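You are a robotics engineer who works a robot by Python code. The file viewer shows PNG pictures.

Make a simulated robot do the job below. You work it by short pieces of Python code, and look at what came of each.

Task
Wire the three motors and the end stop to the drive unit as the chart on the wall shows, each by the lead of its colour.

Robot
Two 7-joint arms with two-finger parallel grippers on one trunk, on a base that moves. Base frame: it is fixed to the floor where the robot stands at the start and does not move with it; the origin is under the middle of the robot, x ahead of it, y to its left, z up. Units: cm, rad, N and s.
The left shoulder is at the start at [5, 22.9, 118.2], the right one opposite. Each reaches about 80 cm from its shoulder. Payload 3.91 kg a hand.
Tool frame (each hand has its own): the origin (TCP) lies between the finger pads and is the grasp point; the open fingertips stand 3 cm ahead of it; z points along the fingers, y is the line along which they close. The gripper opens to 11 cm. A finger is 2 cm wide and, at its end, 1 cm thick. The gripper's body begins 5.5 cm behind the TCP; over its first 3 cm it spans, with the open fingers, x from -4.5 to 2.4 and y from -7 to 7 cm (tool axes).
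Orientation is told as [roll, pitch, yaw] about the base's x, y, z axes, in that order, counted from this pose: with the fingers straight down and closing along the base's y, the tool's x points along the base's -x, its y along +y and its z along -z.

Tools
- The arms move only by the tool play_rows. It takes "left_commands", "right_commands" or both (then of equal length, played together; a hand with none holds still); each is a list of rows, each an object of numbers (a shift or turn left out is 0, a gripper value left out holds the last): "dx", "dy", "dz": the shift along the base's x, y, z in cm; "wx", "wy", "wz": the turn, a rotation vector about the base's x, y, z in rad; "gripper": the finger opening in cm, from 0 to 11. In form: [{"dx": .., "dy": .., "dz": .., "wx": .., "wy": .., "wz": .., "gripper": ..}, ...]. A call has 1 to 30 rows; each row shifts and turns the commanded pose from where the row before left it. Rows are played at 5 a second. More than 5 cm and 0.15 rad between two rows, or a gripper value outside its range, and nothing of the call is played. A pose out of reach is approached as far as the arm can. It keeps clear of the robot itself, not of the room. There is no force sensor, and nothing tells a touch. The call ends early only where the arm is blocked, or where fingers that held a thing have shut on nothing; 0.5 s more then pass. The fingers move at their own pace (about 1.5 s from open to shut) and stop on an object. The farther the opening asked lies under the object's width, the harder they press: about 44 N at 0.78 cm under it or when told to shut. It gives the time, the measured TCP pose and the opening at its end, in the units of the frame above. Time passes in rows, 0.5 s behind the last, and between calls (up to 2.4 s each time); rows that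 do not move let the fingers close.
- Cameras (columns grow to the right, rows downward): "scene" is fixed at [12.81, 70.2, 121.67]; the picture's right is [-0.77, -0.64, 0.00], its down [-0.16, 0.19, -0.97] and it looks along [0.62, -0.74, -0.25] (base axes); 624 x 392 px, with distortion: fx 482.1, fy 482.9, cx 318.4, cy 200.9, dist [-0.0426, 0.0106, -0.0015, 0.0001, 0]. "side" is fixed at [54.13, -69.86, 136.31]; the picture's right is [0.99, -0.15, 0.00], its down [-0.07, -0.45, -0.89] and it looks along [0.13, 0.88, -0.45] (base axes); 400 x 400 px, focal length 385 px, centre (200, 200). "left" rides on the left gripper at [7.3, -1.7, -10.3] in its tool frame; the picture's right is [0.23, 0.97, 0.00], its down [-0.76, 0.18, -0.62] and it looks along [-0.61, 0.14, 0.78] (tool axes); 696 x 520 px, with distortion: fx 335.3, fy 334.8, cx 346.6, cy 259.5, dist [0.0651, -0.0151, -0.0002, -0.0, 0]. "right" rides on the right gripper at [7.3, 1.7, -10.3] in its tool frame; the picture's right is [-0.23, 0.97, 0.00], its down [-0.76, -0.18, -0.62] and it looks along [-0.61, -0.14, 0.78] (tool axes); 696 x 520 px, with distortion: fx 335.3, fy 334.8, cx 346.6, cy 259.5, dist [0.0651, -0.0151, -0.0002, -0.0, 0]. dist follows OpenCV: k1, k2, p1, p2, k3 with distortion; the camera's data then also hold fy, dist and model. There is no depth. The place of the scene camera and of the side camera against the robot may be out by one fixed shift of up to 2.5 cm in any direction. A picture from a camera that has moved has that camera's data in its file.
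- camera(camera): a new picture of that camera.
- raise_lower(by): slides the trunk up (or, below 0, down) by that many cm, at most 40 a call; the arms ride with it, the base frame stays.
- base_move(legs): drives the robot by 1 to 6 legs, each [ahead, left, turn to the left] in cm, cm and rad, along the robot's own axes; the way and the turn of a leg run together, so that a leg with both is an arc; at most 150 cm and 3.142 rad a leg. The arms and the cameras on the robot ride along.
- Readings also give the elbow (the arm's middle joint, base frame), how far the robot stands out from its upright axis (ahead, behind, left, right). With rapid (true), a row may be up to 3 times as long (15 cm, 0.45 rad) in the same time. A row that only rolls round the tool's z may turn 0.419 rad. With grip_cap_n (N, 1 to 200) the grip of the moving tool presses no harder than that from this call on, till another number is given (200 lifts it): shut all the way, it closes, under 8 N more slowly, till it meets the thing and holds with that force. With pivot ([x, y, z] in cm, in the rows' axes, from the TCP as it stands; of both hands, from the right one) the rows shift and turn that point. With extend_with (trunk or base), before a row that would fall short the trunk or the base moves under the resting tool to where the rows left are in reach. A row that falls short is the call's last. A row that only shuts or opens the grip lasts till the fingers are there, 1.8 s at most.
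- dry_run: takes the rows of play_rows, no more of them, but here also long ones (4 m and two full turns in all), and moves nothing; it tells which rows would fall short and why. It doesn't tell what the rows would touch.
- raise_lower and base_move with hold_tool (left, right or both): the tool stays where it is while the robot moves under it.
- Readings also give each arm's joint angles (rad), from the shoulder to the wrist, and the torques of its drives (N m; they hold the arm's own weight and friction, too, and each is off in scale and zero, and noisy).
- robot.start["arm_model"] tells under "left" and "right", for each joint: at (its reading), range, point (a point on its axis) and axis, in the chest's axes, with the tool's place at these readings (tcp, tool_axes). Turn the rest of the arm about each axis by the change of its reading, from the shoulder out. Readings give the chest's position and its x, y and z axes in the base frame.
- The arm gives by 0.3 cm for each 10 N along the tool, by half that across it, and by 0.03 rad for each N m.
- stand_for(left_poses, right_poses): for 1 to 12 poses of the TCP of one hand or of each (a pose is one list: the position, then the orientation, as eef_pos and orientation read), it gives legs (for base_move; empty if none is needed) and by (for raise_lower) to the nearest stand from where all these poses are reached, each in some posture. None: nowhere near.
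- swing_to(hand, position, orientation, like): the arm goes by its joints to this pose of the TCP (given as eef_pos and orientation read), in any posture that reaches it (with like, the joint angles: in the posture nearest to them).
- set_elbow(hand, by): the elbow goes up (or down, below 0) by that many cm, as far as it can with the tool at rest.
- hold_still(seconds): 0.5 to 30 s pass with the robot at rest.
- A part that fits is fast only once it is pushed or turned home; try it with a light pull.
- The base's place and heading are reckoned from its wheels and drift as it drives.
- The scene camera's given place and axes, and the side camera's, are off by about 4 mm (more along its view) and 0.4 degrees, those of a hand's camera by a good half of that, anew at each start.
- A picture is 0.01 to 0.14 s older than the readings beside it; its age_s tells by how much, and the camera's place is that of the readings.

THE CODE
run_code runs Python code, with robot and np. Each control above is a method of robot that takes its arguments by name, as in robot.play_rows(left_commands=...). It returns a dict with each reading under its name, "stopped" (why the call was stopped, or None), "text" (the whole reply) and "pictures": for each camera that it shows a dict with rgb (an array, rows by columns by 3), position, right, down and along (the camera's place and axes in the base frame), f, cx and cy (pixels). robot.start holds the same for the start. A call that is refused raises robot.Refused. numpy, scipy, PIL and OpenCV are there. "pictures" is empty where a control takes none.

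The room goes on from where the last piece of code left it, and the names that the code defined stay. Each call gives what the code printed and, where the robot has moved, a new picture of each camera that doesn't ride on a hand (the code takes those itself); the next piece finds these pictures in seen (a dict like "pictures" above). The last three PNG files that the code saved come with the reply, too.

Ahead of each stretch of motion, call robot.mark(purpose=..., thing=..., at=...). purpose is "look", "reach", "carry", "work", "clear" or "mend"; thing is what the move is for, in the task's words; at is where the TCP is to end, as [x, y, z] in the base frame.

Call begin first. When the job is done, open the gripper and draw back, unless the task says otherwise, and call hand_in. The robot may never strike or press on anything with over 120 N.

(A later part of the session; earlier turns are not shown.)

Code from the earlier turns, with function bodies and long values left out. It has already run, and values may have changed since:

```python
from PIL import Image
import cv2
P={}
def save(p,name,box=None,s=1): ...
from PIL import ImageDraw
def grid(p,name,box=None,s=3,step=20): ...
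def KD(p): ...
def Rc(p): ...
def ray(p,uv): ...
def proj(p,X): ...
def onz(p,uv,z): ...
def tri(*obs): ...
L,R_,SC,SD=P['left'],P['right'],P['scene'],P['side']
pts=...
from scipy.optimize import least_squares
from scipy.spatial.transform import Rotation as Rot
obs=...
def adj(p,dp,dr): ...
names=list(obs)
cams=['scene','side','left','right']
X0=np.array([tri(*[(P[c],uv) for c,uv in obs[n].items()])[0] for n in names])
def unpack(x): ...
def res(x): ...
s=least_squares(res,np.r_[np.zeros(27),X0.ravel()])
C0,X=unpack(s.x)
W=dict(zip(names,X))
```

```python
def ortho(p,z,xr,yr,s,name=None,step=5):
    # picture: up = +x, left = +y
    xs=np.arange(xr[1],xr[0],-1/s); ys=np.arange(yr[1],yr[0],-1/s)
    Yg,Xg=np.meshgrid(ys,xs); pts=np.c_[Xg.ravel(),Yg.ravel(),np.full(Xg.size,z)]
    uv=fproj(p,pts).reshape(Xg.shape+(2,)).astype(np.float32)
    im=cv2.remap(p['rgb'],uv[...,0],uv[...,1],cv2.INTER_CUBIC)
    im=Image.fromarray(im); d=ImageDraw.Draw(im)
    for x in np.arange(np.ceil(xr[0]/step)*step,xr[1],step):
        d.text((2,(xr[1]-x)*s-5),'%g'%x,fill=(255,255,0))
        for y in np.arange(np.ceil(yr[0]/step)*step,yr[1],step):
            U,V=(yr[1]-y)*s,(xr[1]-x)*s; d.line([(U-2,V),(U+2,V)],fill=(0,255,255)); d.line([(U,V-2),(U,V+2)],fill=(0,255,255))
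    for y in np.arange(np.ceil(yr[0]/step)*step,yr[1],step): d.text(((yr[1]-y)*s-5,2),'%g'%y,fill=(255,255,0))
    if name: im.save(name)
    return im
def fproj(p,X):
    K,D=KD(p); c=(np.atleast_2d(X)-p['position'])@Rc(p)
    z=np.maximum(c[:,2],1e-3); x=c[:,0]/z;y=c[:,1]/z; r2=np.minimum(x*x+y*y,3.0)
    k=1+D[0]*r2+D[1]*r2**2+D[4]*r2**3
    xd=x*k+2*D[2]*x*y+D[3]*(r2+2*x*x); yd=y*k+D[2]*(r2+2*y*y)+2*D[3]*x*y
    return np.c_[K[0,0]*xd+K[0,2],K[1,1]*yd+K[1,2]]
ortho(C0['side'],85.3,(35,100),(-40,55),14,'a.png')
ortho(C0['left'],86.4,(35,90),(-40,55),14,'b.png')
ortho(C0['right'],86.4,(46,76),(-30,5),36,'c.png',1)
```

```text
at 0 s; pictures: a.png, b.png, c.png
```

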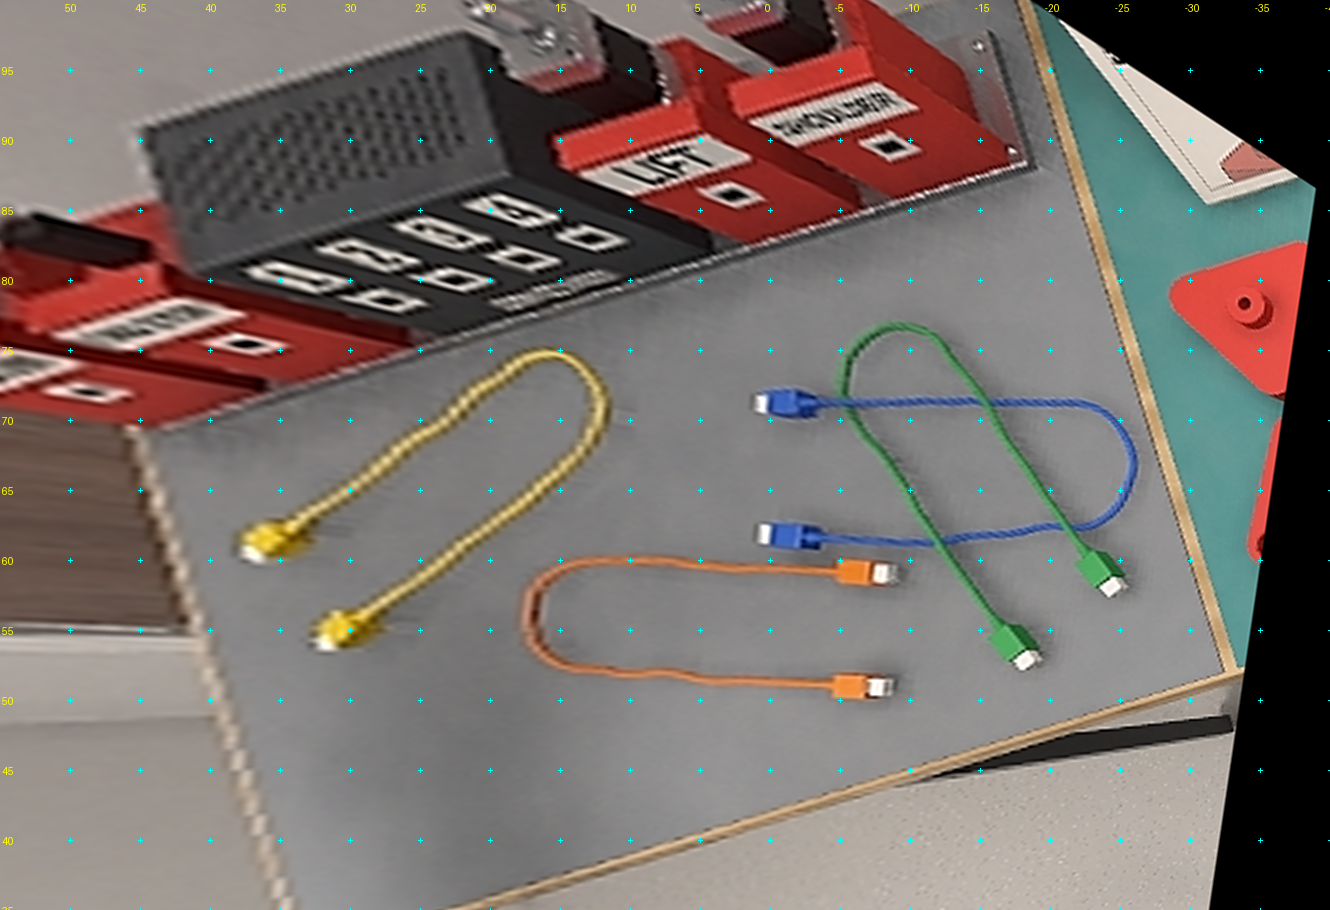

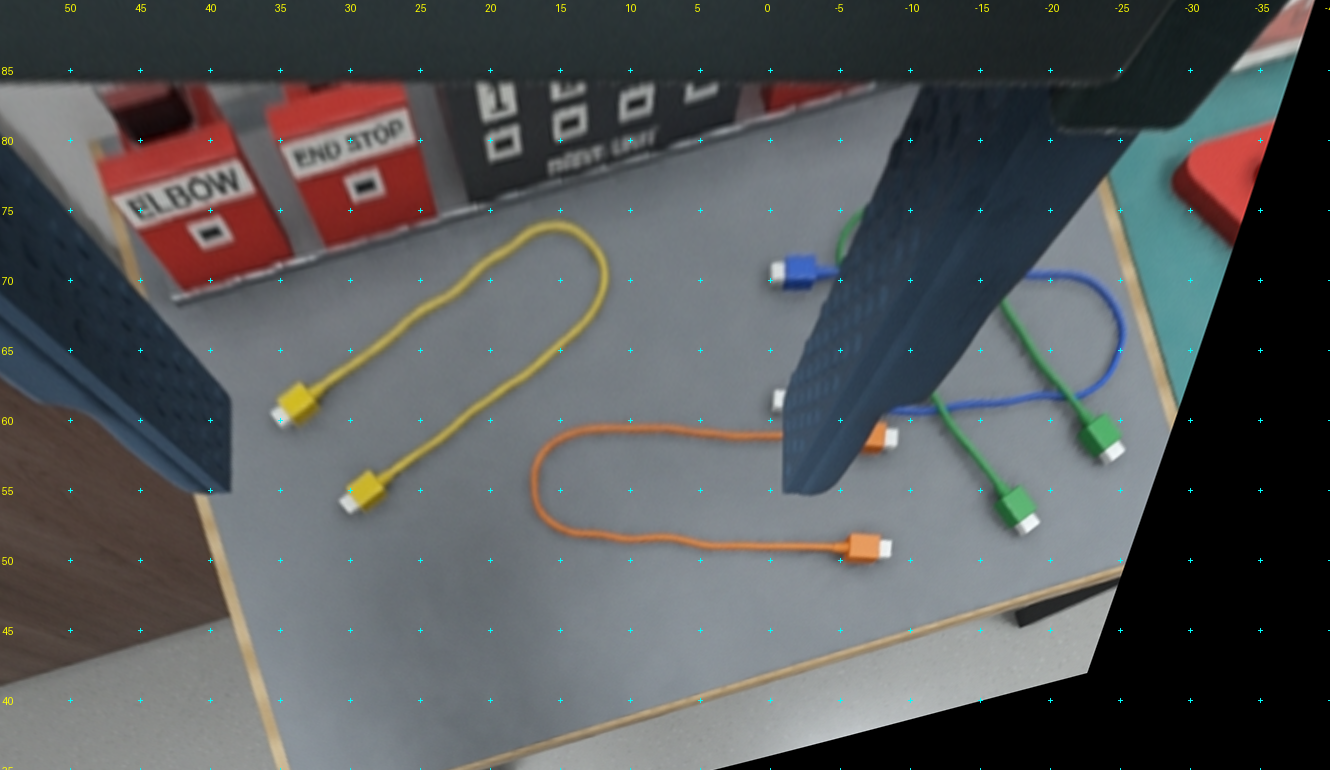

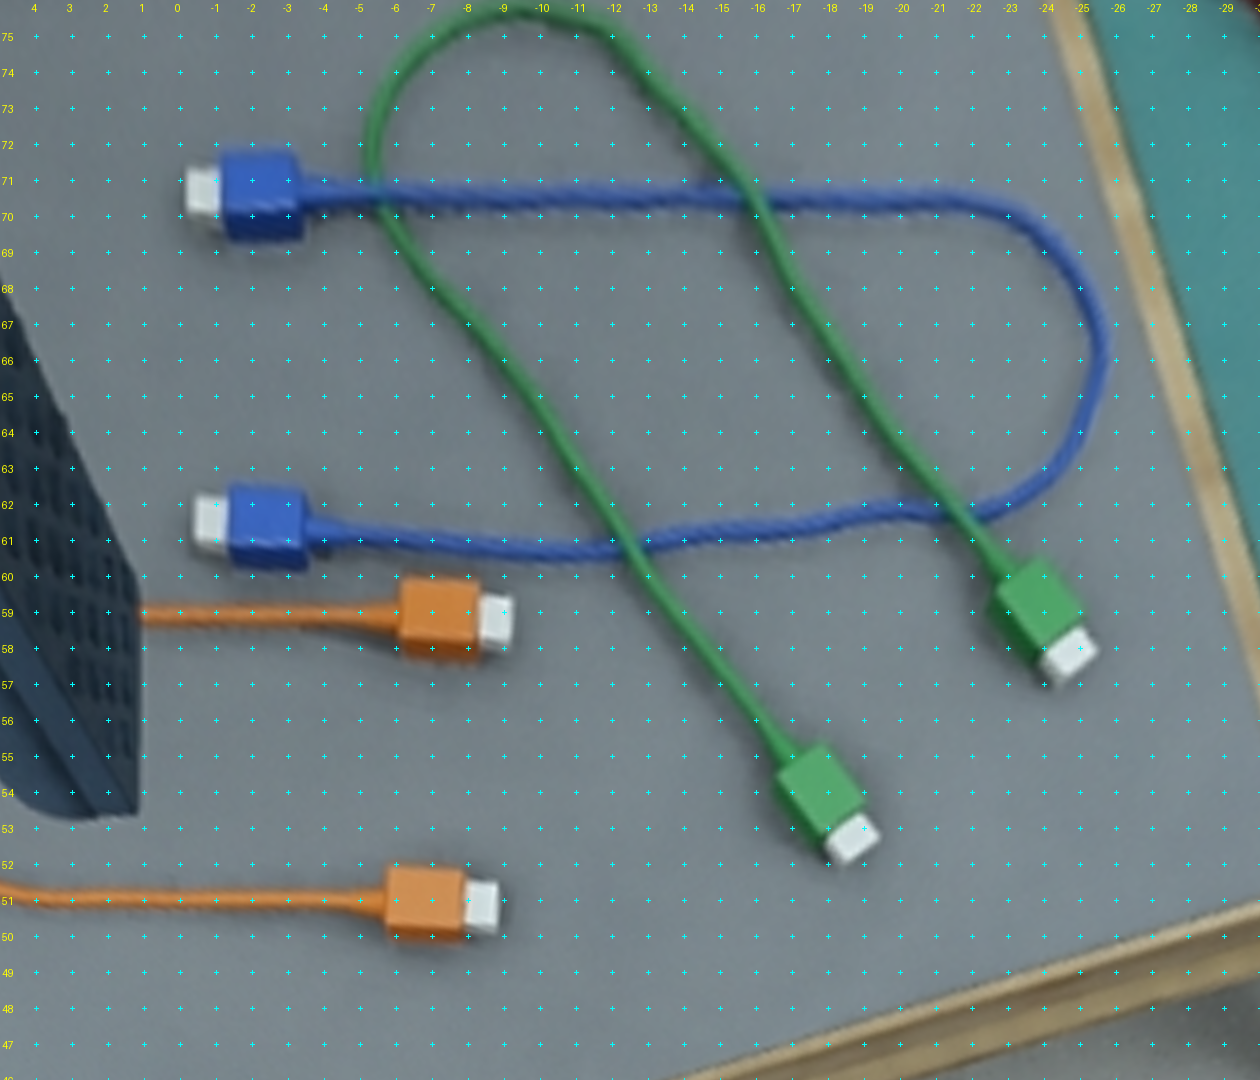

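```python
grid(SC,'a.png',(390,0,560,110),7,10)
grid(SD,'b.png',(0,180,200,400),5,10)
grid(SC,'c.png',(20,230,200,392),6,10)
print(robot.start['text'])
```

```text
time: 0.0
left_eef_pos: [39.19, 14.28, 122.49]
left_orientation: [-0.002, 0.0, 0.002]
left_opening: 11.0
left_joint angles: [1.998, 0.634, -1.344, 1.745, -1.117, 1.96, -1.899]
left_joint torques: [10.61, -0.52, 5.39, -1.7, -0.11, 0.1, -0.15]
left_elbow: [28.51, 39.43, 129.33]
right_eef_pos: [39.62, -12.89, 119.3]
right_orientation: [0.002, 0.001, -0.002]
right_opening: 10.99
right_joint angles: [1.916, 0.616, -1.342, 1.792, -1.18, 1.909, -1.864]
right_joint torques: [10.21, -1.09, 7.15, -1.15, 0.01, -0.12, 0.03]
right_elbow: [29.75, -39.29, 127.74]
trunk travel left (down, up): [-40.2, 10.1]
robot x, y, heading: [-0.31, -0.19, 0.002]
stands out: [44.1, 29.5, 46.3, 45.7]
chest position: [0.1, 0.11, 118.2]
chest axes: [[1.0, 0.0, 0.0], [0.0, 1.0, 0.0], [0.0, 0.0, 1.0]]
at 0 s; pictures: a.png, b.png, c.png
```

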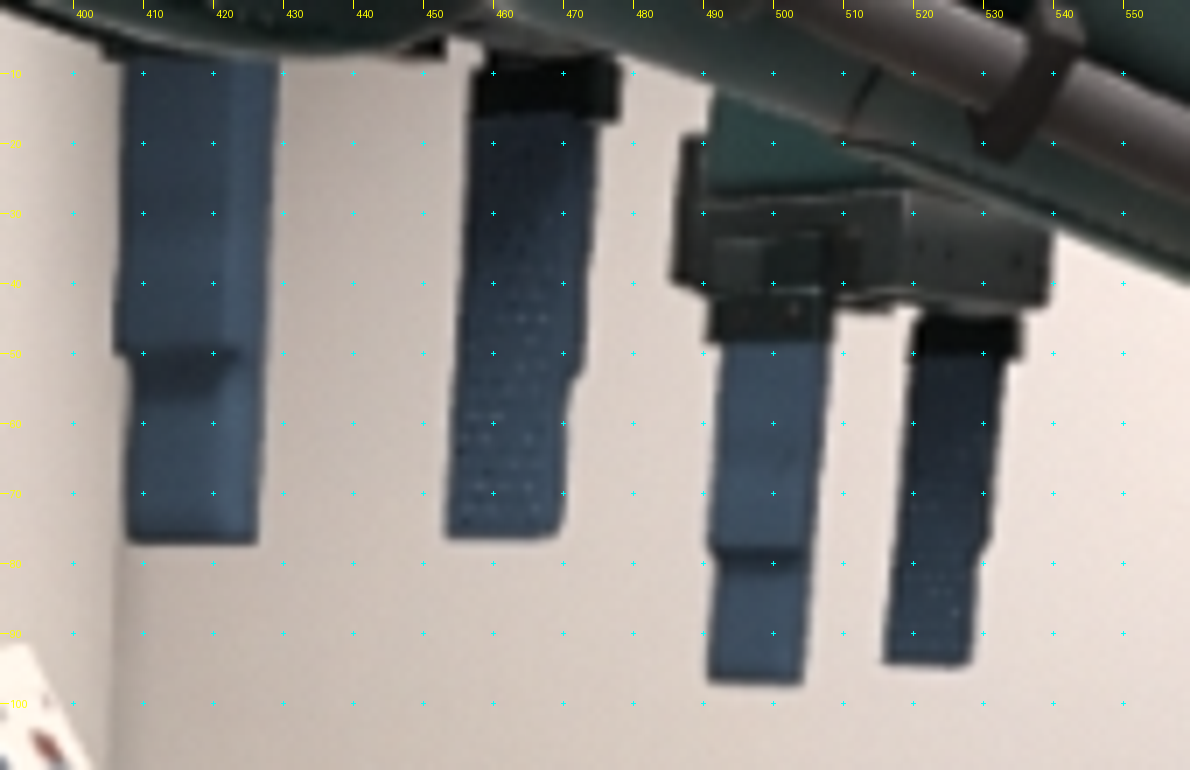

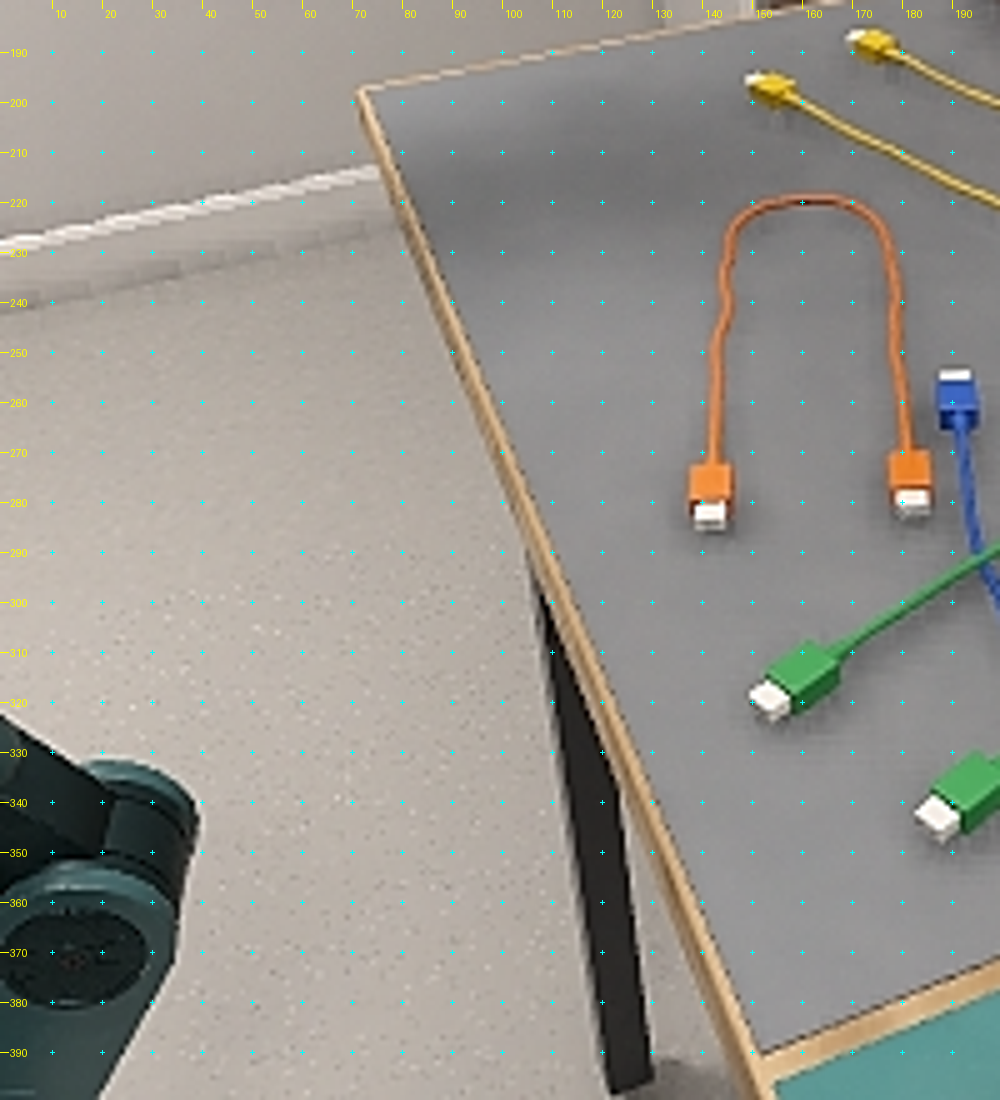

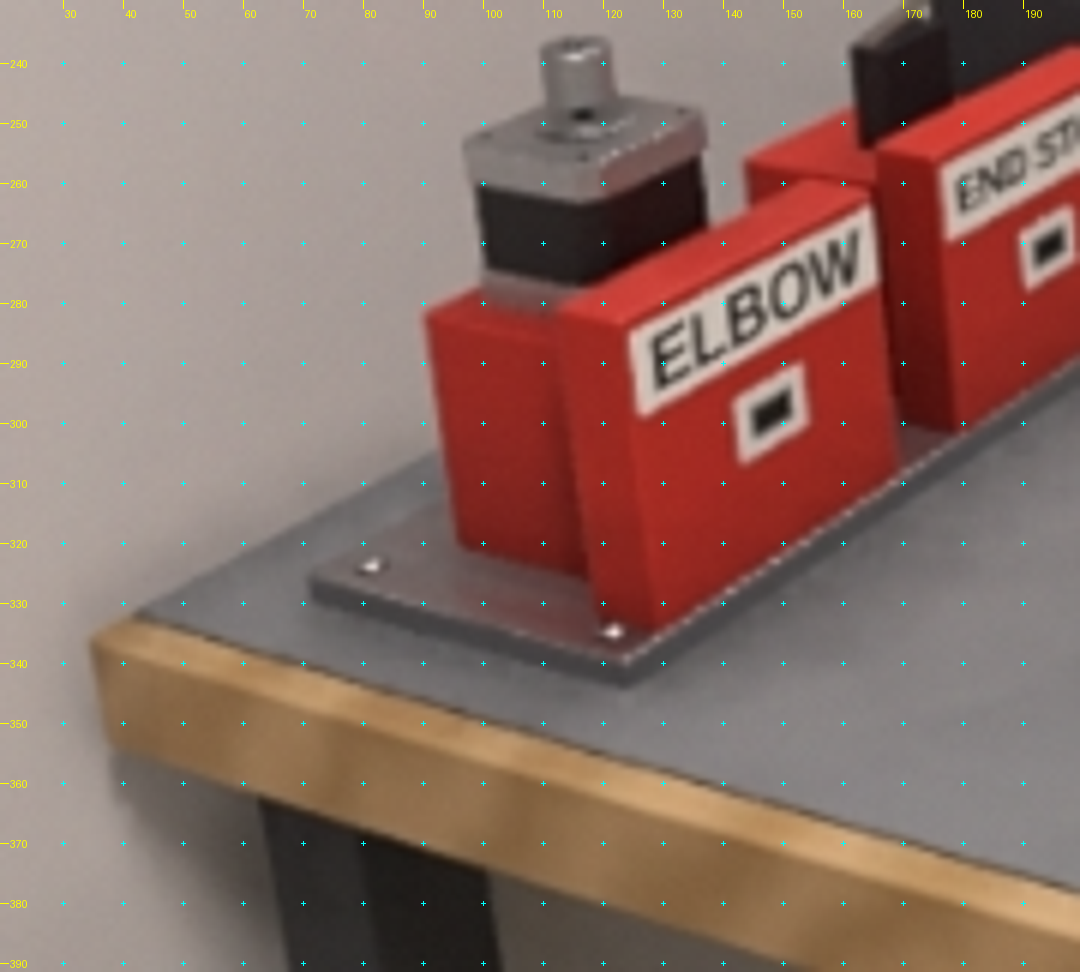

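```python
print('table corner FL',tri((C0['left'],(532,34.5)),(C0['side'],(71.5,197.3))))
print('plate corner',tri((C0['left'],(458.5,284.8)),(C0['scene'],(123.5,339.3))))
print('mat corner FR',tri((C0['right'],(238,199.5)),(C0['side'],(151.5,390))))
print('shaft',tri((C0['scene'],(115.5,237)),(C0['side'],(216.3,141.5))))
print('unit top',tri((C0['scene'],(215.5,231.3)),(C0['side'],(231.3,177.8))))
for uv,y in [((14,371),-7),((39,345),4)]:
    o,d=ray(C0['side'],uv); print('knee',o+d*(y-o[1])/d[1])
AM=robot.start['arm_model']
def fk(hand,q,full=False):
    m=AM[hand]; R=np.eye(3); t=np.zeros(3); ps=[]
    for i in range(7):
        a=np.array(m['axis'][i]);a=a/np.linalg.norm(a); p=np.array(m['point'][i])
        ps.append(R@p+t)
        Ri=Rot.from_rotvec(a*(q[i]-m['at'][i])).as_matrix()
        t=R@(p-Ri@p)+t; R=R@Ri
    T=R@np.array(m['tcp'])+t; A=R@np.array(m['tool_axes']).T
    return (T,A,np.array(ps)) if full else (T,A)
R0=np.diag([-1.,1,-1])
def Rz(a): return Rot.from_rotvec([0,0,a]).as_matrix()
def ori2R(o): return Rot.from_euler('xyz',o).as_matrix()@R0
def R2ori(R): return Rot.from_matrix(R@R0.T).as_euler('xyz')
YAW=np.radians(17.0); RC=np.array([78.33,11.98,0])
def r2b(p): return RC+Rz(YAW)@np.array(p,float)
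def b2r(p): return Rz(-YAW)@(np.array(p,float)-RC)
for n in names: print(n,b2r(W[n]))
def ik(hand,T,A,q0):
    lo,hi=np.array(AM[hand]['range']).T
    def f(q):
        t,a=fk(hand,q); mg=np.minimum(q-lo,hi-q)
        return np.r_[t-T,20*Rot.from_matrix(a@A.T).as_rotvec(),0.05*(q-q0),0.5*np.maximum(0,0.35-mg)]
    s=least_squares(f,np.clip(q0,lo+1e-3,hi-1e-3),bounds=(lo,hi),max_nfev=40)
    return s.x,np.linalg.norm(s.fun[:6]),np.minimum(s.x-lo,hi-s.x)
def toolpose(c,psi,tilt):
    A=ori2R([0,-tilt,psi]); return np.array(c)-A@np.array([0,0,2.7]),A
def test(hand,st,zc,tilt,poses):
    q=np.array(AM[hand]['at']); out=[]
    Rb=Rz(np.radians(st[2])); ob=np.array([st[0],st[1],zc]); last=st[2]; lc=ob+Rb@np.array(AM[hand]['tcp'])
    for n,c,psi in poses:
        for k in np.linspace(0,1,5)[1:]:
            T,A=toolpose(lc+(np.array(c)-lc)*k,np.radians(last+(psi-last)*k),tilt)
            q,e,mg=ik(hand,Rb.T@(T-ob),Rb.T@A,q)
        last=psi; lc=np.array(c)
        print(n,q.round(2),'err %.2f'%e,'margin %.2f j%d'%(mg.min(),mg.argmin()+1),'elbow',(ob+Rb@fk(hand,q,1)[2][3]).round(0))
LP=[('B2',(-11.2,-11.4,85.8),73),('P2',(-1,2.3,89.8),0),('G1',(-31.9,-21.4,85.8),200),('P3',(-1,-2.3,89.8),0),('Y2',(-9.8,25.9,85.8),111),('SH',(-1,-27.2,89.8),0),('Y1',(-15,18,85.8),105),('P1',(-1,6.9,89.8),0),('B1',(-20.3,-8.8,85.8),73),('EL',(-1,27.2,89.8),0)]
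RP=[('G2',(-28.8,-28.7,85.8),-160),('LIFT',(-1,-16.5,89.8),0),('O2',(-24.1,-12.7,85.8),-108),('STOP',(-1,16.5,89.8),0),('O1',(-31.6,-10,85.8),-108),('P4',(-1,-6.9,89.8),0)]
test('left',(-68,-2,-35),118,np.radians(25),LP)
test('right',(-68,-2,30),118,np.radians(25),RP)
```

```text
table corner FL (array([31.35, 34.5 , 84.89]), [0.02, 0.02])
plate corner (array([69.06, 42.95, 85.93]), [0.01, 0.01])
mat corner FR (array([ 52.06, -32.33,  85.35]), [0.07, 0.07])
shaft (array([74.83, 39.4 , 98.23]), [0.04, 0.04])
unit top (array([75.59, 21.33, 94.15]), [0.12, 0.12])
knee [22.118 -7.    63.874]
knee [24.218  4.    59.475]
O1 [-31.623  -9.949  86.384]
O2 [-24.085 -12.663  86.424]
G1 [-31.911 -21.397  86.386]
G2 [-28.746 -28.724  86.398]
B1 [-20.254  -8.826  86.37 ]
B2 [-11.232 -11.37   86.383]
Y1 [-17.205  23.005  86.401]
Y2 [-9.804 25.908 86.394]
ELBOW [-0.01  27.233 89.743]
STOP [-0.062 16.578 89.798]
P1 [-0.023  6.943 89.788]
P2 [ 0.002  2.285 89.754]
P3 [ 0.026 -2.31  89.75 ]
P4 [ 0.016 -6.88  89.758]
LIFT [  0.006 -16.503  89.779]
SHOULDER [ -0.004 -27.239  89.76 ]
B2 [ 1.58  0.43 -2.02  1.25 -1.61  1.55 -0.43] err 0.00 margin 0.46 j6 elbow [-21.   7. 117.]
P2 [ 1.84  1.1  -2.2   1.71 -1.96  1.04 -1.76] err 0.00 margin 0.37 j3 elbow [-23.  27. 121.]
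G1 [ 1.61  0.5  -2.03  1.66 -1.11  0.95  1.87] err 0.00 margin 0.54 j3 elbow [-20.   9. 118.]
P3 [ 1.83  0.94 -2.22  1.64 -1.92  1.03 -1.69] err 0.00 margin 0.35 j3 elbow [-21.  23. 122.]
Y2 [ 1.78  1.39 -2.22  1.56 -1.71  1.53 -0.4 ] err 0.00 margin 0.35 j3 elbow [-28.  35. 118.]
SH [ 1.56  0.15 -1.97  0.73 -1.71  1.15 -1.84] err 0.00 margin 0.56 j2 elbow [-24.  -1. 117.]
Y1 [ 1.75  1.31 -2.19  1.83 -1.72  1.56 -0.16] err 0.00 margin 0.38 j3 elbow [-26.  33. 119.]
P1 [ 1.87  1.24 -2.21  1.75 -1.99  1.04 -1.85] err 0.00 margin 0.36 j3 elbow [-25.  31. 120.]
B1 [ 1.6   0.53 -2.01  1.67 -1.64  1.58 -0.1 ] err 0.00 margin 0.43 j6 elbow [-20.  10. 118.]
EL [ 1.89  1.76 -2.1   1.69 -1.92  1.01 -2.48] err 0.00 margin 0.47 j3 elbow [-36.  41. 116.]
G2 [ 1.8   1.69 -2.22  2.05 -1.56  1.58  0.55] err 0.00 margin 0.35 j3 elbow [-38. -47. 116.]
LIFT [ 1.86  1.23 -2.21  1.71 -1.95  0.99 -1.98] err 0.00 margin 0.36 j3 elbow [-28. -38. 120.]
O2 [ 1.66  0.96 -2.11  1.98 -1.59  1.54  0.28] err 0.00 margin 0.46 j3 elbow [-23. -31. 119.]
STOP [ 1.61  0.25 -1.99  0.96 -1.75  1.12 -1.79] err 0.00 margin 0.57 j3 elbow [-23.  -9. 118.]
O1 [ 1.66  0.84 -2.14  2.17 -1.56  1.49  0.56] err 0.00 margin 0.35 j4 elbow [-22. -27. 119.]
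P4 [ 1.83  0.95 -2.21  1.63 -1.91  1.   -1.78] err 0.00 margin 0.36 j3 elbow [-24. -31. 122.]
at 0 s; pictures: none, as the robot has not moved
```

```python
def leg_to(cur,tgt):
    d=Rz(-cur[2])[:2,:2]@(np.array(tgt[:2])-np.array(cur[:2])); th=tgt[2]-cur[2]
    V=np.eye(2) if abs(th)<1e-6 else np.array([[np.sin(th),-(1-np.cos(th))],[1-np.cos(th),np.sin(th)]])/th
    a=np.linalg.solve(V,d); return [float(a[0]),float(a[1]),float(th)]
TILT=np.radians(20)
test('left',(-67,-3,-35),118,TILT,LP)
b=r2b((-67,-3,0)); tgt=[b[0],b[1],YAW-np.radians(35)]
lg=leg_to(robot.start['robot x, y, heading'],tgt); print(tgt,lg)
e=b+Rz(tgt[2])@np.array([39.2,14.3,122.5])
robot.mark(purpose='reach',thing='blue lead',at=[float(x) for x in e])
r=robot.base_move(legs=[lg]); print(r['text'])
P1={c:robot.camera(camera=c)['pictures'][c] for c in ['left','right']}
Image.fromarray(np.hstack([P1['left']['rgb'],P1['right']['rgb']])).save('c.png')
```

```text
B2 [ 1.61  0.53 -2.02  1.39 -1.59  1.47 -0.39] err 0.00 margin 0.54 j6 elbow [-19.   8. 118.]
P2 [ 1.83  1.13 -2.16  1.69 -1.86  1.08 -1.86] err 0.00 margin 0.41 j3 elbow [-22.  27. 121.]
G1 [ 1.64  0.5  -2.04  1.76 -1.25  0.95  2.03] err 0.00 margin 0.53 j3 elbow [-19.   8. 119.]
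P3 [ 1.85  0.97 -2.22  1.63 -1.8   1.05 -1.78] err 0.00 margin 0.35 j3 elbow [-21.  23. 122.]
Y2 [ 1.82  1.51 -2.22  1.63 -1.74  1.49 -0.43] err 0.00 margin 0.35 j3 elbow [-29.  36. 118.]
SH [ 1.57  0.19 -1.94  0.76 -1.64  1.19 -1.89] err 0.00 margin 0.59 j2 elbow [-22.  -1. 117.]
Y1 [ 1.75  1.44 -2.16  1.91 -1.76  1.52 -0.2 ] err 0.00 margin 0.41 j3 elbow [-27.  34. 118.]
P1 [ 1.83  1.27 -2.14  1.74 -1.89  1.09 -1.96] err 0.00 margin 0.43 j3 elbow [-24.  31. 120.]
B1 [ 1.6   0.63 -1.99  1.79 -1.67  1.52 -0.08] err 0.00 margin 0.49 j6 elbow [-19.  11. 118.]
EL [ 1.85  1.75 -2.04  1.64 -1.83  1.08 -2.55] err 0.00 margin 0.45 j7 elbow [-35.  40. 116.]
[np.float64(15.134696464644826), np.float64(-10.477818484312468), np.float64(-0.31415926535897926)] [16.926571295199004, -7.794357463253506, -0.31615926535897926]
time: 1.8
left_eef_pos: [56.95, -8.92, 122.55]
left_orientation: [0.001, 0.0, -0.319]
left_opening: 11.0
left_joint angles: [1.998, 0.634, -1.344, 1.745, -1.117, 1.958, -1.897]
left_joint torques: [10.46, -0.66, 5.39, -2.04, -0.09, 0.14, -0.12]
left_elbow: [55.07, 18.84, 129.3]
right_eef_pos: [48.93, -34.91, 119.3]
right_orientation: [0.001, -0.001, -0.319]
right_opening: 10.99
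right_joint angles: [1.916, 0.616, -1.342, 1.792, -1.18, 1.909, -1.864]
right_joint torques: [10.19, -0.78, 7.29, -1.51, 0.05, -0.15, -0.02]
right_elbow: [31.16, -56.95, 127.31]
trunk travel left (down, up): [-40.2, 10.1]
robot x, y, heading: [15.46, -10.42, -0.314]
stands out: [44.1, 29.5, 46.3, 45.7]
chest position: [15.3, -10.23, 118.11]
chest axes: [[0.9498, -0.3129, -0.0004], [0.3129, 0.9498, 0.0004], [0.0003, -0.0005, 1.0]]
at 2 s; pictures: scene, side, c.png
```

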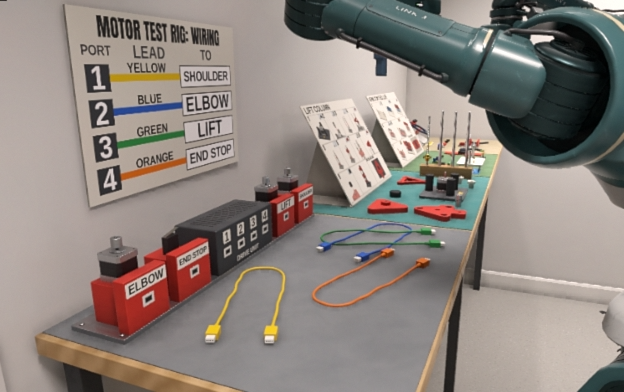

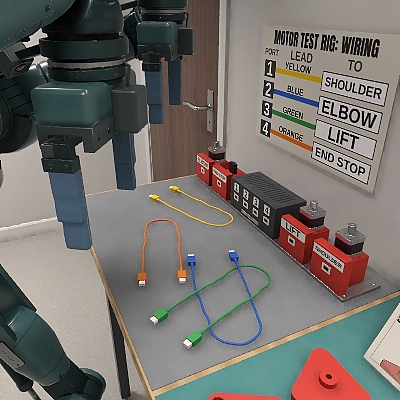

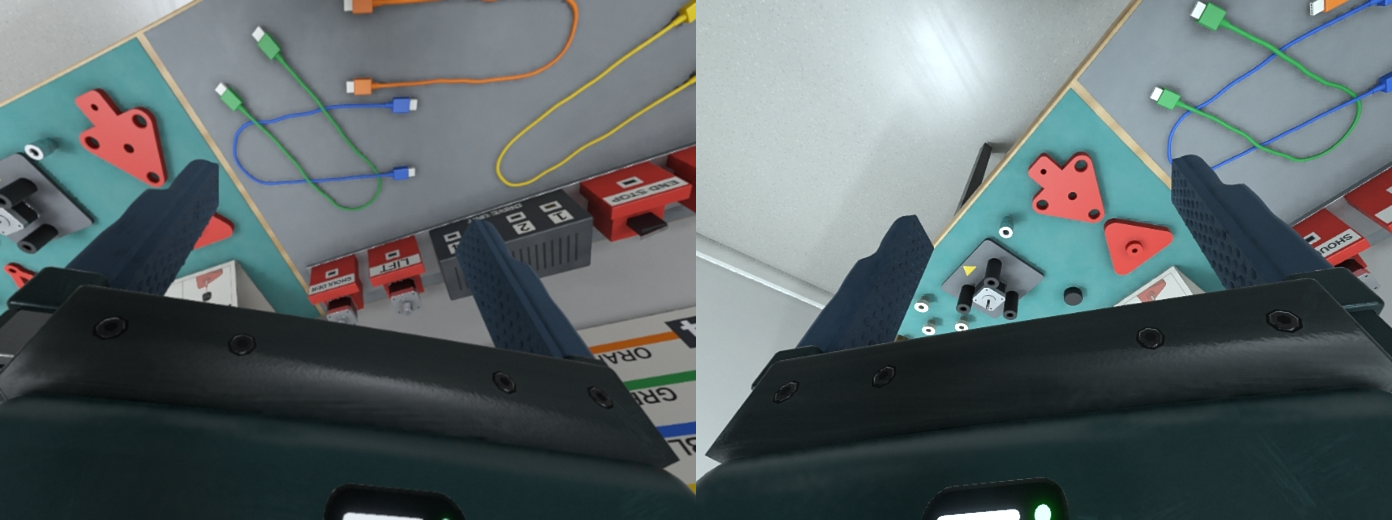

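```python
from scipy.interpolate import PchipInterpolator
last=r
CMD={h:np.r_[r[h+'_eef_pos'],r[h+'_orientation']].astype(float) for h in ['left','right']}
def mkrows(hand,wps,grip=None,v=3.0,w=0.125,nmin=2,g0=None,start=None):
    s0=CMD[hand] if start is None else start
    Q=np.array([s0]+[np.array(x,float) for x in wps])
    seg=np.maximum(np.linalg.norm(np.diff(Q[:,:3],axis=0),axis=1)/v,np.linalg.norm(np.diff(Q[:,3:],axis=0),axis=1)/w)+1e-6
    t=np.r_[0,np.cumsum(seg)]; f=PchipInterpolator(t,Q)
    n=max(nmin,int(np.ceil(t[-1]))+1)
    while True:
        wt=np.ones(n)
        if n>=3: wt[0]=wt[-1]=.45
        if n>=8: wt[0]=wt[-1]=.33; wt[1]=wt[-2]=.7
        S=f(np.r_[0,np.cumsum(wt)]/wt.sum()*t[-1]); rows=[]; ok=True
        for i in range(n):
            d=S[i+1,:3]-S[i,:3]; rv=Rot.from_matrix(ori2R(S[i+1,3:])@ori2R(S[i,3:]).T).as_rotvec()
            if np.linalg.norm(d)>4.8 or np.linalg.norm(rv)>.148: ok=False
            row=dict(zip(['dx','dy','dz','wx','wy','wz'],map(float,np.r_[d,rv])))
            if grip is not None: row['gripper']=float(grip)
            rows.append(row)
        if ok: return rows,S
        n+=1
LOG=[]
def show(hand,r):
    m=np.r_[r[hand+'_eef_pos'],r[hand+'_orientation']]; d=m-CMD[hand]; d[5]=(d[5]+np.pi)%(2*np.pi)-np.pi
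    print('t',r['time'],'stopped',r['stopped'],'pose',m,'meas-cmd',d,'open',r[hand+'_opening'])
    print('  q',r[hand+'_joint angles'],'tau',r[hand+'_joint torques'],'elbow',r[hand+'_elbow'],'chest',r['chest position'])
def go(hand,wps,grip=None,v=3.0,w=0.125,nmin=2,quiet=False,**kw):
    global last
    rows,S=mkrows(hand,wps,grip,v,w,nmin)
    for i in range(0,len(rows),30):
        r=robot.play_rows(**{hand+'_commands':rows[i:i+30]},**kw); last=r
        CMD[hand]=S[min(i+30,len(rows))].copy(); LOG.append((hand,CMD[hand].copy(),{k:x for k,x in r.items() if k!='pictures'}))
        if r['stopped']:
            print(r['text']); show(hand,r); raise RuntimeError('stopped')
    if not quiet: show(hand,r)
    return r
def dry(hand,wps,**kw):
    rows,S=mkrows(hand,wps,**kw); print(len(rows),'rows')
    if len(rows)>30:
        S=S[np.unique(np.r_[np.arange(0,len(S),2),len(S)-1])]
        rows=[dict(zip(['dx','dy','dz','wx','wy','wz'],map(float,np.r_[S[i+1,:3]-S[i,:3],Rot.from_matrix(ori2R(S[i+1,3:])@ori2R(S[i,3:]).T).as_rotvec()]))) for i in range(len(S)-1)]
    print(robot.dry_run(**{hand+'_commands':rows})['text'])
def pic(c):
    r=robot.camera(camera=c); p=r['pictures'][c]
    if c in CMD: p['tool']=np.r_[r[c+'_eef_pos'],r[c+'_orientation']] if c+'_eef_pos' in r else None; p['cmd']=CMD[c].copy(); p['hand']=c; p['open']=r.get(c+'_opening')
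    return p
ZT=85.2
def grasp_pose(xy,yaw,up=0,zt=None,back=0.19,clear=0.2):
    zt=ZT if zt is None else zt
    A=ori2R([0,-TILT,yaw]); tip=np.array([xy[0]-back*np.cos(yaw),xy[1]-back*np.sin(yaw),zt+clear+np.sin(TILT)+up])
    return np.r_[tip-3*A[:,2],0,-TILT,yaw]
print(onz(P1['left'],(401.5,173.5),86.4))
g=grasp_pose(W['B2'],np.radians(93),up=3.5)
dry('left',[g])
grid(P1['left'],'a.png',(300,60,460,220),7,10)
```

```text
[70.824 -2.183 86.4  ]
17 rows
every row is in reach
at 2 s; pictures: scene, side, a.png
```

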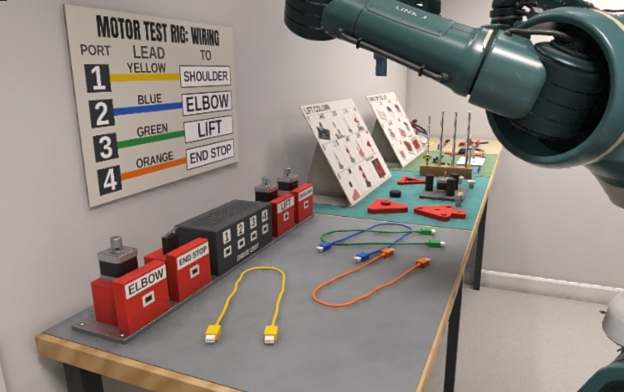

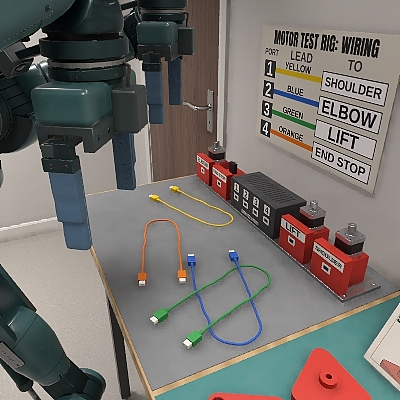

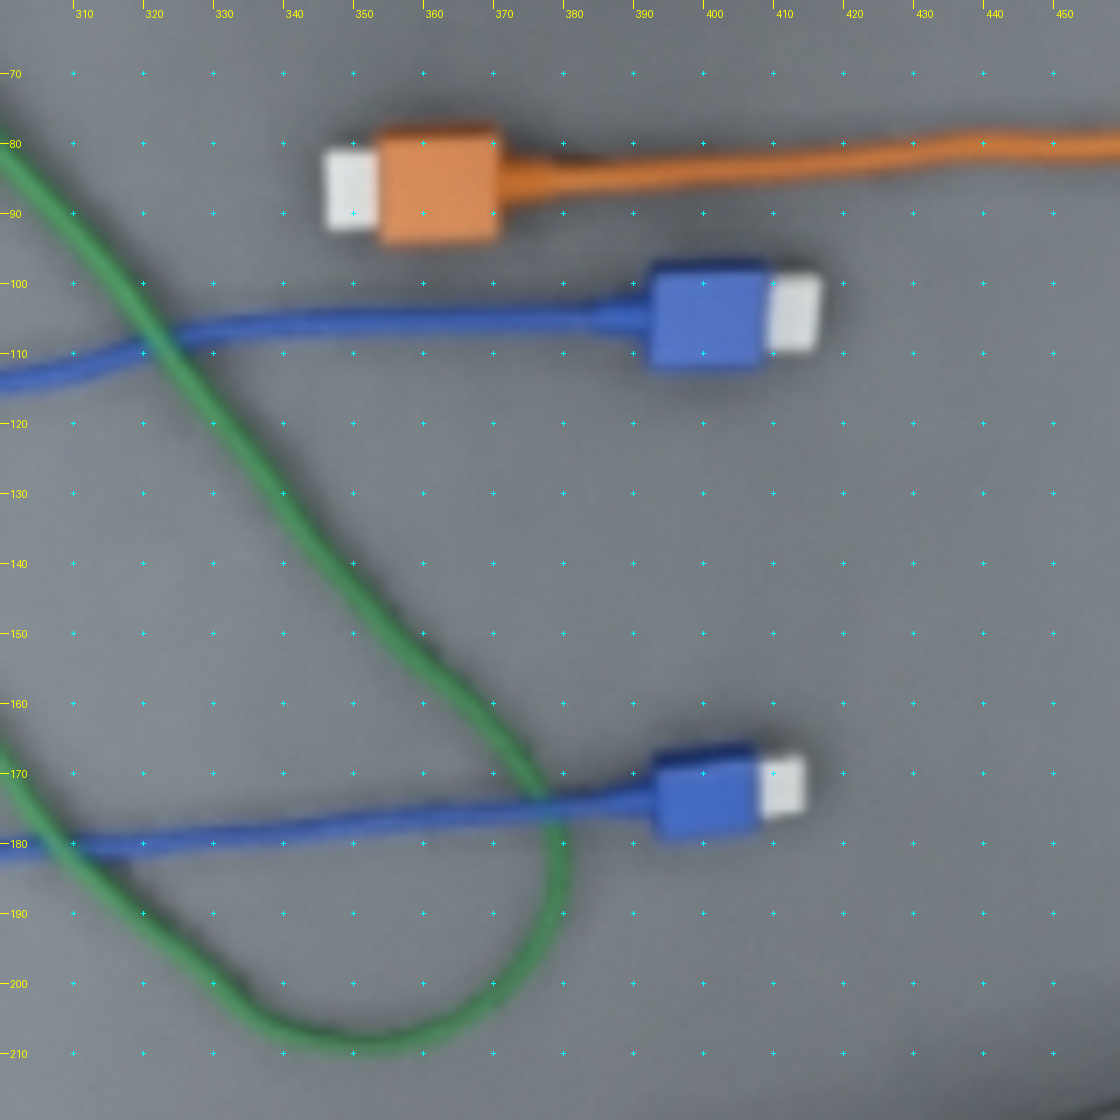

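```python
g=grasp_pose(W['B2'],np.radians(93))
robot.mark(purpose='reach',thing='blue lead',at=[float(x) for x in g[:3]])
go('left',[grasp_pose(W['B2'],np.radians(93),up=3.5)],grip=3.6)
hB2=pic('left'); print({k:v for k,v in hB2.items() if k!='rgb'})
save(hB2,'a.png',s=2)
c=fproj(hB2,W['B2'])[0]; grid(hB2,'b.png',(c[0]-70,c[1]-60,c[0]+70,c[1]+70),8,10)
```

```text
t 5.8 stopped None pose [70.84  -3.55  92.24  -0.004 -0.351  1.622] meas-cmd [-0.137 -0.159  0.179 -0.004 -0.002 -0.001] open 3.62
  q [1.648, 0.546, -1.957, 1.415, -1.574, 1.567, -0.344] tau [12.96, -0.59, 5.65, -0.66, -0.11, 0.41, -0.19] elbow [58.02, 15.27, 119.54] chest [15.32, -10.21, 118.12]
{'position': array([ 73.2 , -13.82,  99.21]), 'right': array([-0.961, -0.263, -0.084]), 'down': array([-0.208,  0.49 ,  0.846]), 'along': array([-0.182,  0.831, -0.526]), 'f': 335.3, 'cx': 346.6, 'cy': 259.5, 'fy': 334.8, 'dist': array([ 0.065, -0.015, -0.   , -0.   ,  0.   ]), 'model': 'radial', 'age_s': 0.095, 'tool': None, 'cmd': array([70.977, -3.391, 92.061,  0.   , -0.349,  1.623]), 'hand': 'left', 'open': None}
at 6 s; pictures: scene, side, a.png, b.png
```

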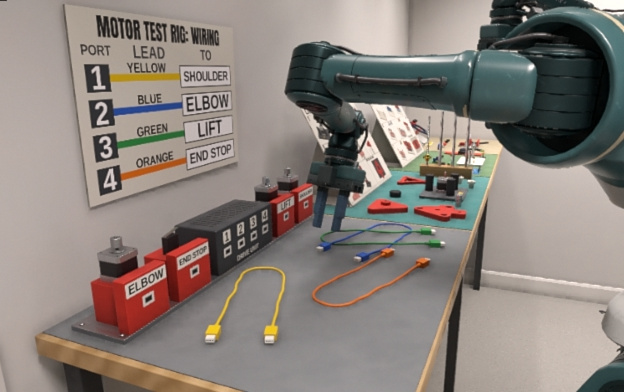

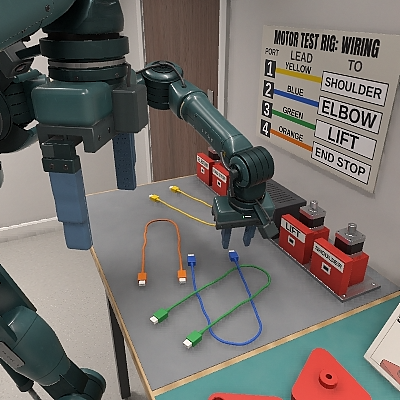

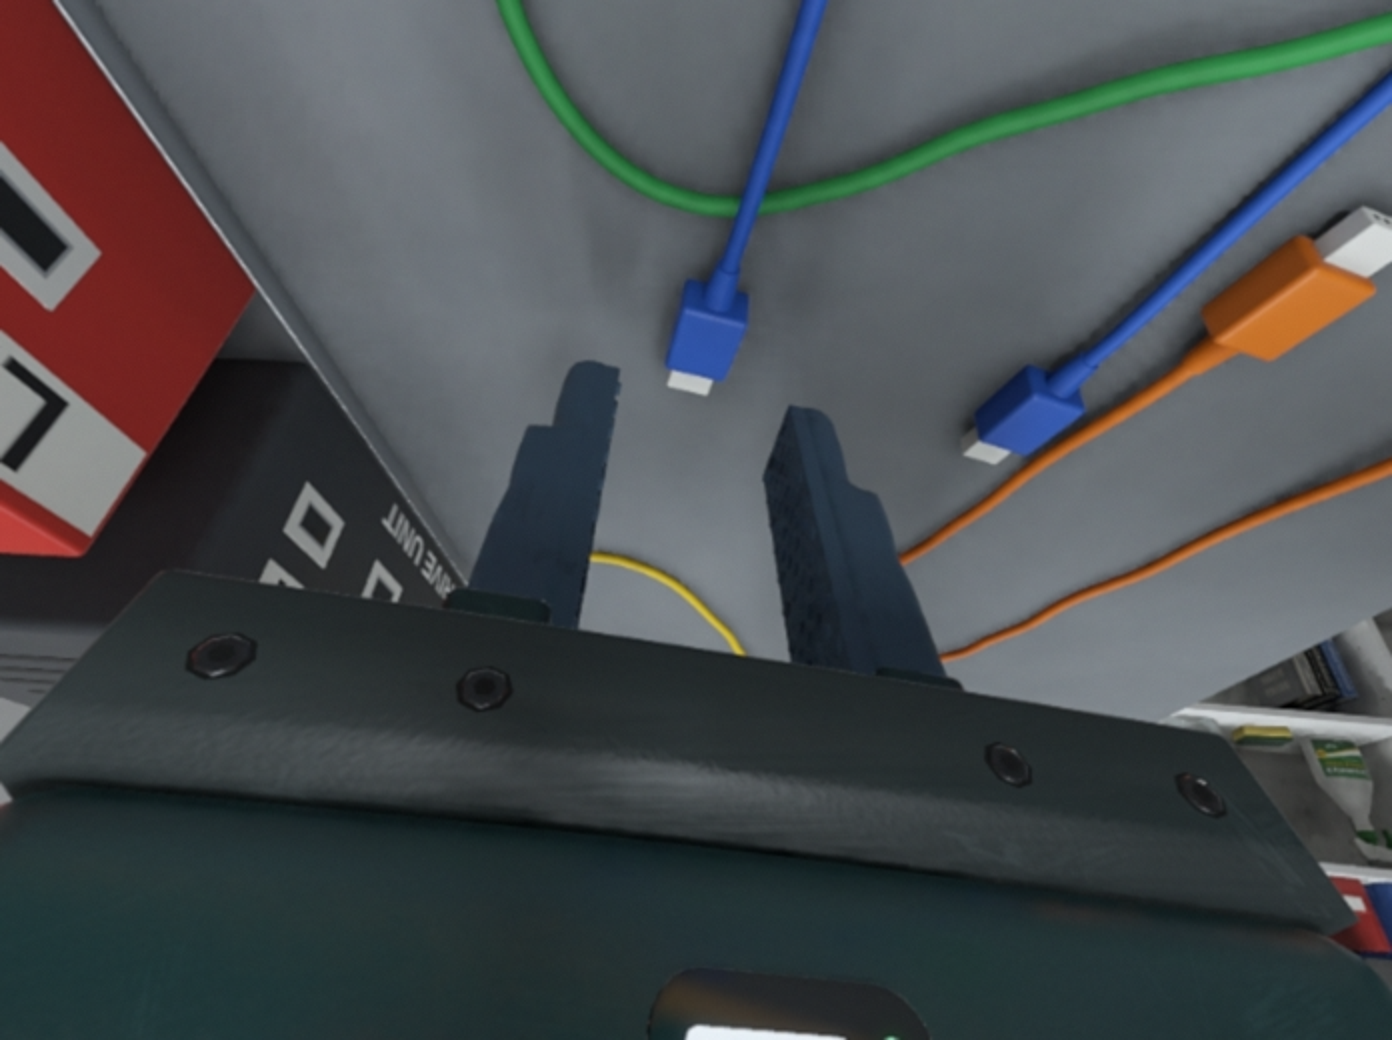

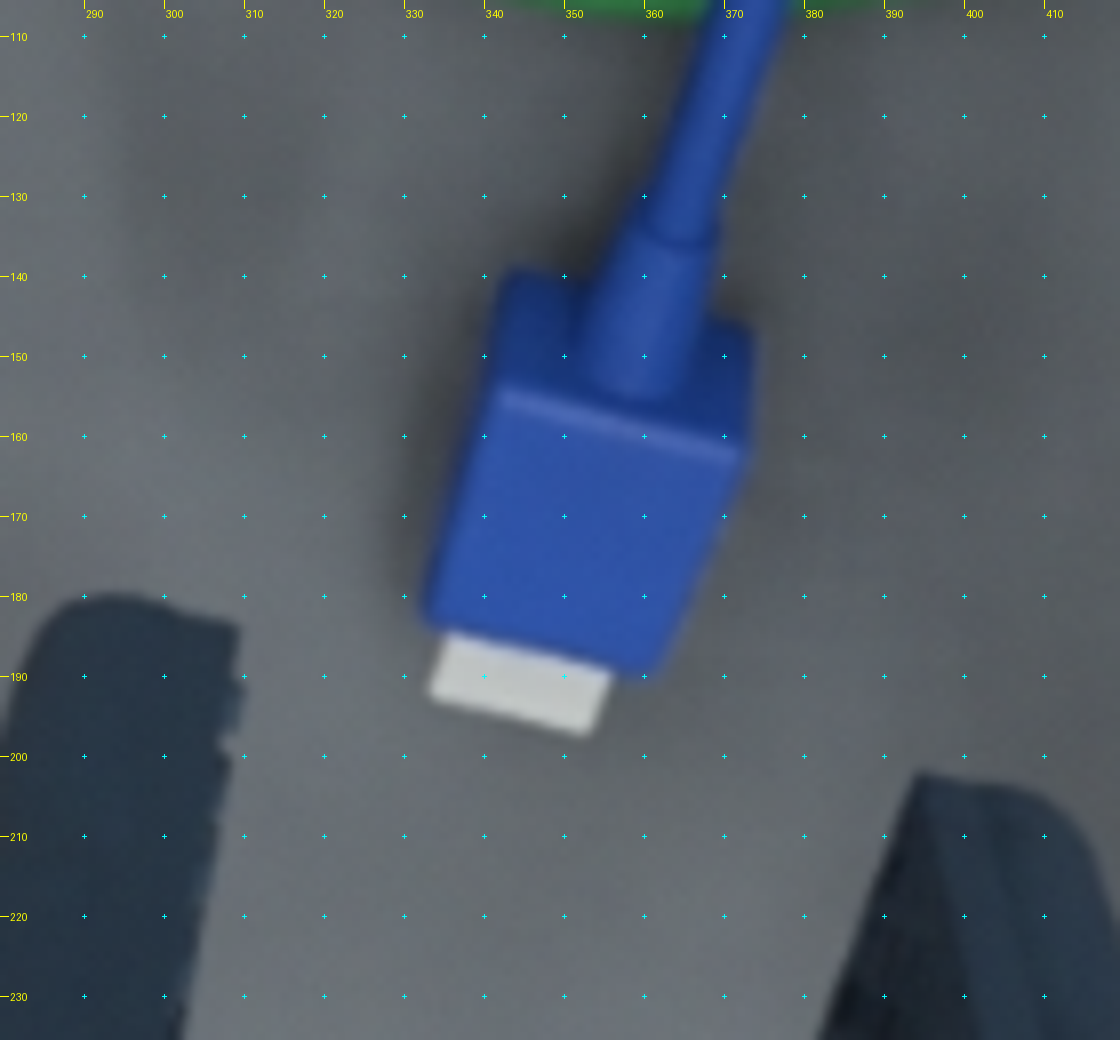

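```python
from scipy.ndimage import map_coordinates, gaussian_filter1d
def T4(R,t): M=np.eye(4); M[:3,:3]=R; M[:3,3]=t; return M
def camT(p): return T4(Rc(p),p['position'])
def poseT(v): return T4(ori2R(v[3:]),v[:3])
def dT(v): return T4(Rot.from_rotvec(v[3:6]).as_matrix(),v[:3])
inv=np.linalg.inv
def app(T,X): return np.atleast_2d(X)@T[:3,:3].T+T[:3,3]
def withT(p,T):
    q=dict(p); q['position']=T[:3,3].copy(); q['right'],q['down'],q['along']=T[:3,:3].T.copy(); return q
MOUNT={h:inv(poseT(np.r_[robot.start[h+'_eef_pos'],robot.start[h+'_orientation']]))@camT(P[h]) for h in ['left','right']}
print(MOUNT['left'],'\n',inv(poseT(np.r_[last['left_eef_pos'],last['left_orientation']]))@camT(hB2))
def pj(p,T,X):
    K,D=KD(p); c=(np.atleast_2d(X)-T[:3,3])@T[:3,:3]
    z=np.maximum(c[:,2],1e-3); x=c[:,0]/z;y=c[:,1]/z; r2=np.minimum(x*x+y*y,3.0)
    k=1+D[0]*r2+D[1]*r2**2
    xd=x*k+2*D[2]*x*y+D[3]*(r2+2*x*x); yd=y*k+D[2]*(r2+2*y*y)+2*D[3]*x*y
    return np.c_[K[0,0]*xd+K[0,2],K[1,1]*yd+K[1,2]]
def overlay(p,box,s,lines=(),pts=(),gain=1.0):
    box=tuple(int(b) for b in box)
    rgb=p['rgb'] if gain==1 else (255*np.clip(p['rgb']/255.*gain,0,1)).astype(np.uint8)
    im=Image.fromarray(rgb).crop(box); im=im.resize((int(im.width*s),int(im.height*s)),Image.BICUBIC); d=ImageDraw.Draw(im)
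    f=lambda uv:[((u-box[0]+.5)*s,(v-box[1]+.5)*s) for u,v in uv]
    for uv,col in lines: d.line(f(uv),fill=col)
    for uv,col in pts:
        for x,y in f(uv): d.ellipse([x-1,y-1,x+1,y+1],fill=col)
    return im
def hcat(ims):
    o=Image.new('RGB',(sum(i.width for i in ims),max(i.height for i in ims))); x=0
    for i in ims: o.paste(i,(x,0)); x+=i.width
    return o
def vcat(ims):
    o=Image.new('RGB',(max(i.width for i in ims),sum(i.height for i in ims))); x=0
    for i in ims: o.paste(i,(0,x)); x+=i.height
    return o
ims=[]
for p,op in [(hB2,3.62),(P['left'],11)]:
    row=[]
    for sgn in [-1,1]:
        uv=pj(p,MOUNT['left'],np.array([[1,sgn*op/2,0],[1,sgn*op/2,3],[-1,sgn*op/2,3],[-1,sgn*op/2,0]])); print(uv[1:3])
        c=uv[1:3].mean(0); row.append(overlay(p,(c[0]-35,c[1]-32,c[0]+35,c[1]+32),8,[(uv,'red')],gain=1.6))
    ims.append(hcat(row))
vcat(ims).save('a.png')
grid(hB2,'b.png',(580,80,696,200),8,10)
grid(hB2,'c.png',(0,60,200,310),4,10)
```

```text
[[  0.226  -0.762  -0.607   7.273]
 [  0.974   0.176   0.142  -1.756]
 [ -0.002  -0.623   0.782 -10.237]
 [  0.      0.      0.      1.   ]] 
 [[  0.23   -0.761  -0.607   7.348]
 [  0.973   0.181   0.142  -1.872]
 [  0.002  -0.624   0.782 -10.106]
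 [  0.      0.      0.      1.   ]]
[[311.084 176.735]
 [304.087 216.747]]
[[393.293 194.296]
 [380.054 231.606]]
[[219.636 156.546]
 [220.12  200.059]]
[[472.104 210.587]
 [453.109 245.671]]
at 6 s; pictures: a.png, b.png, c.png
```

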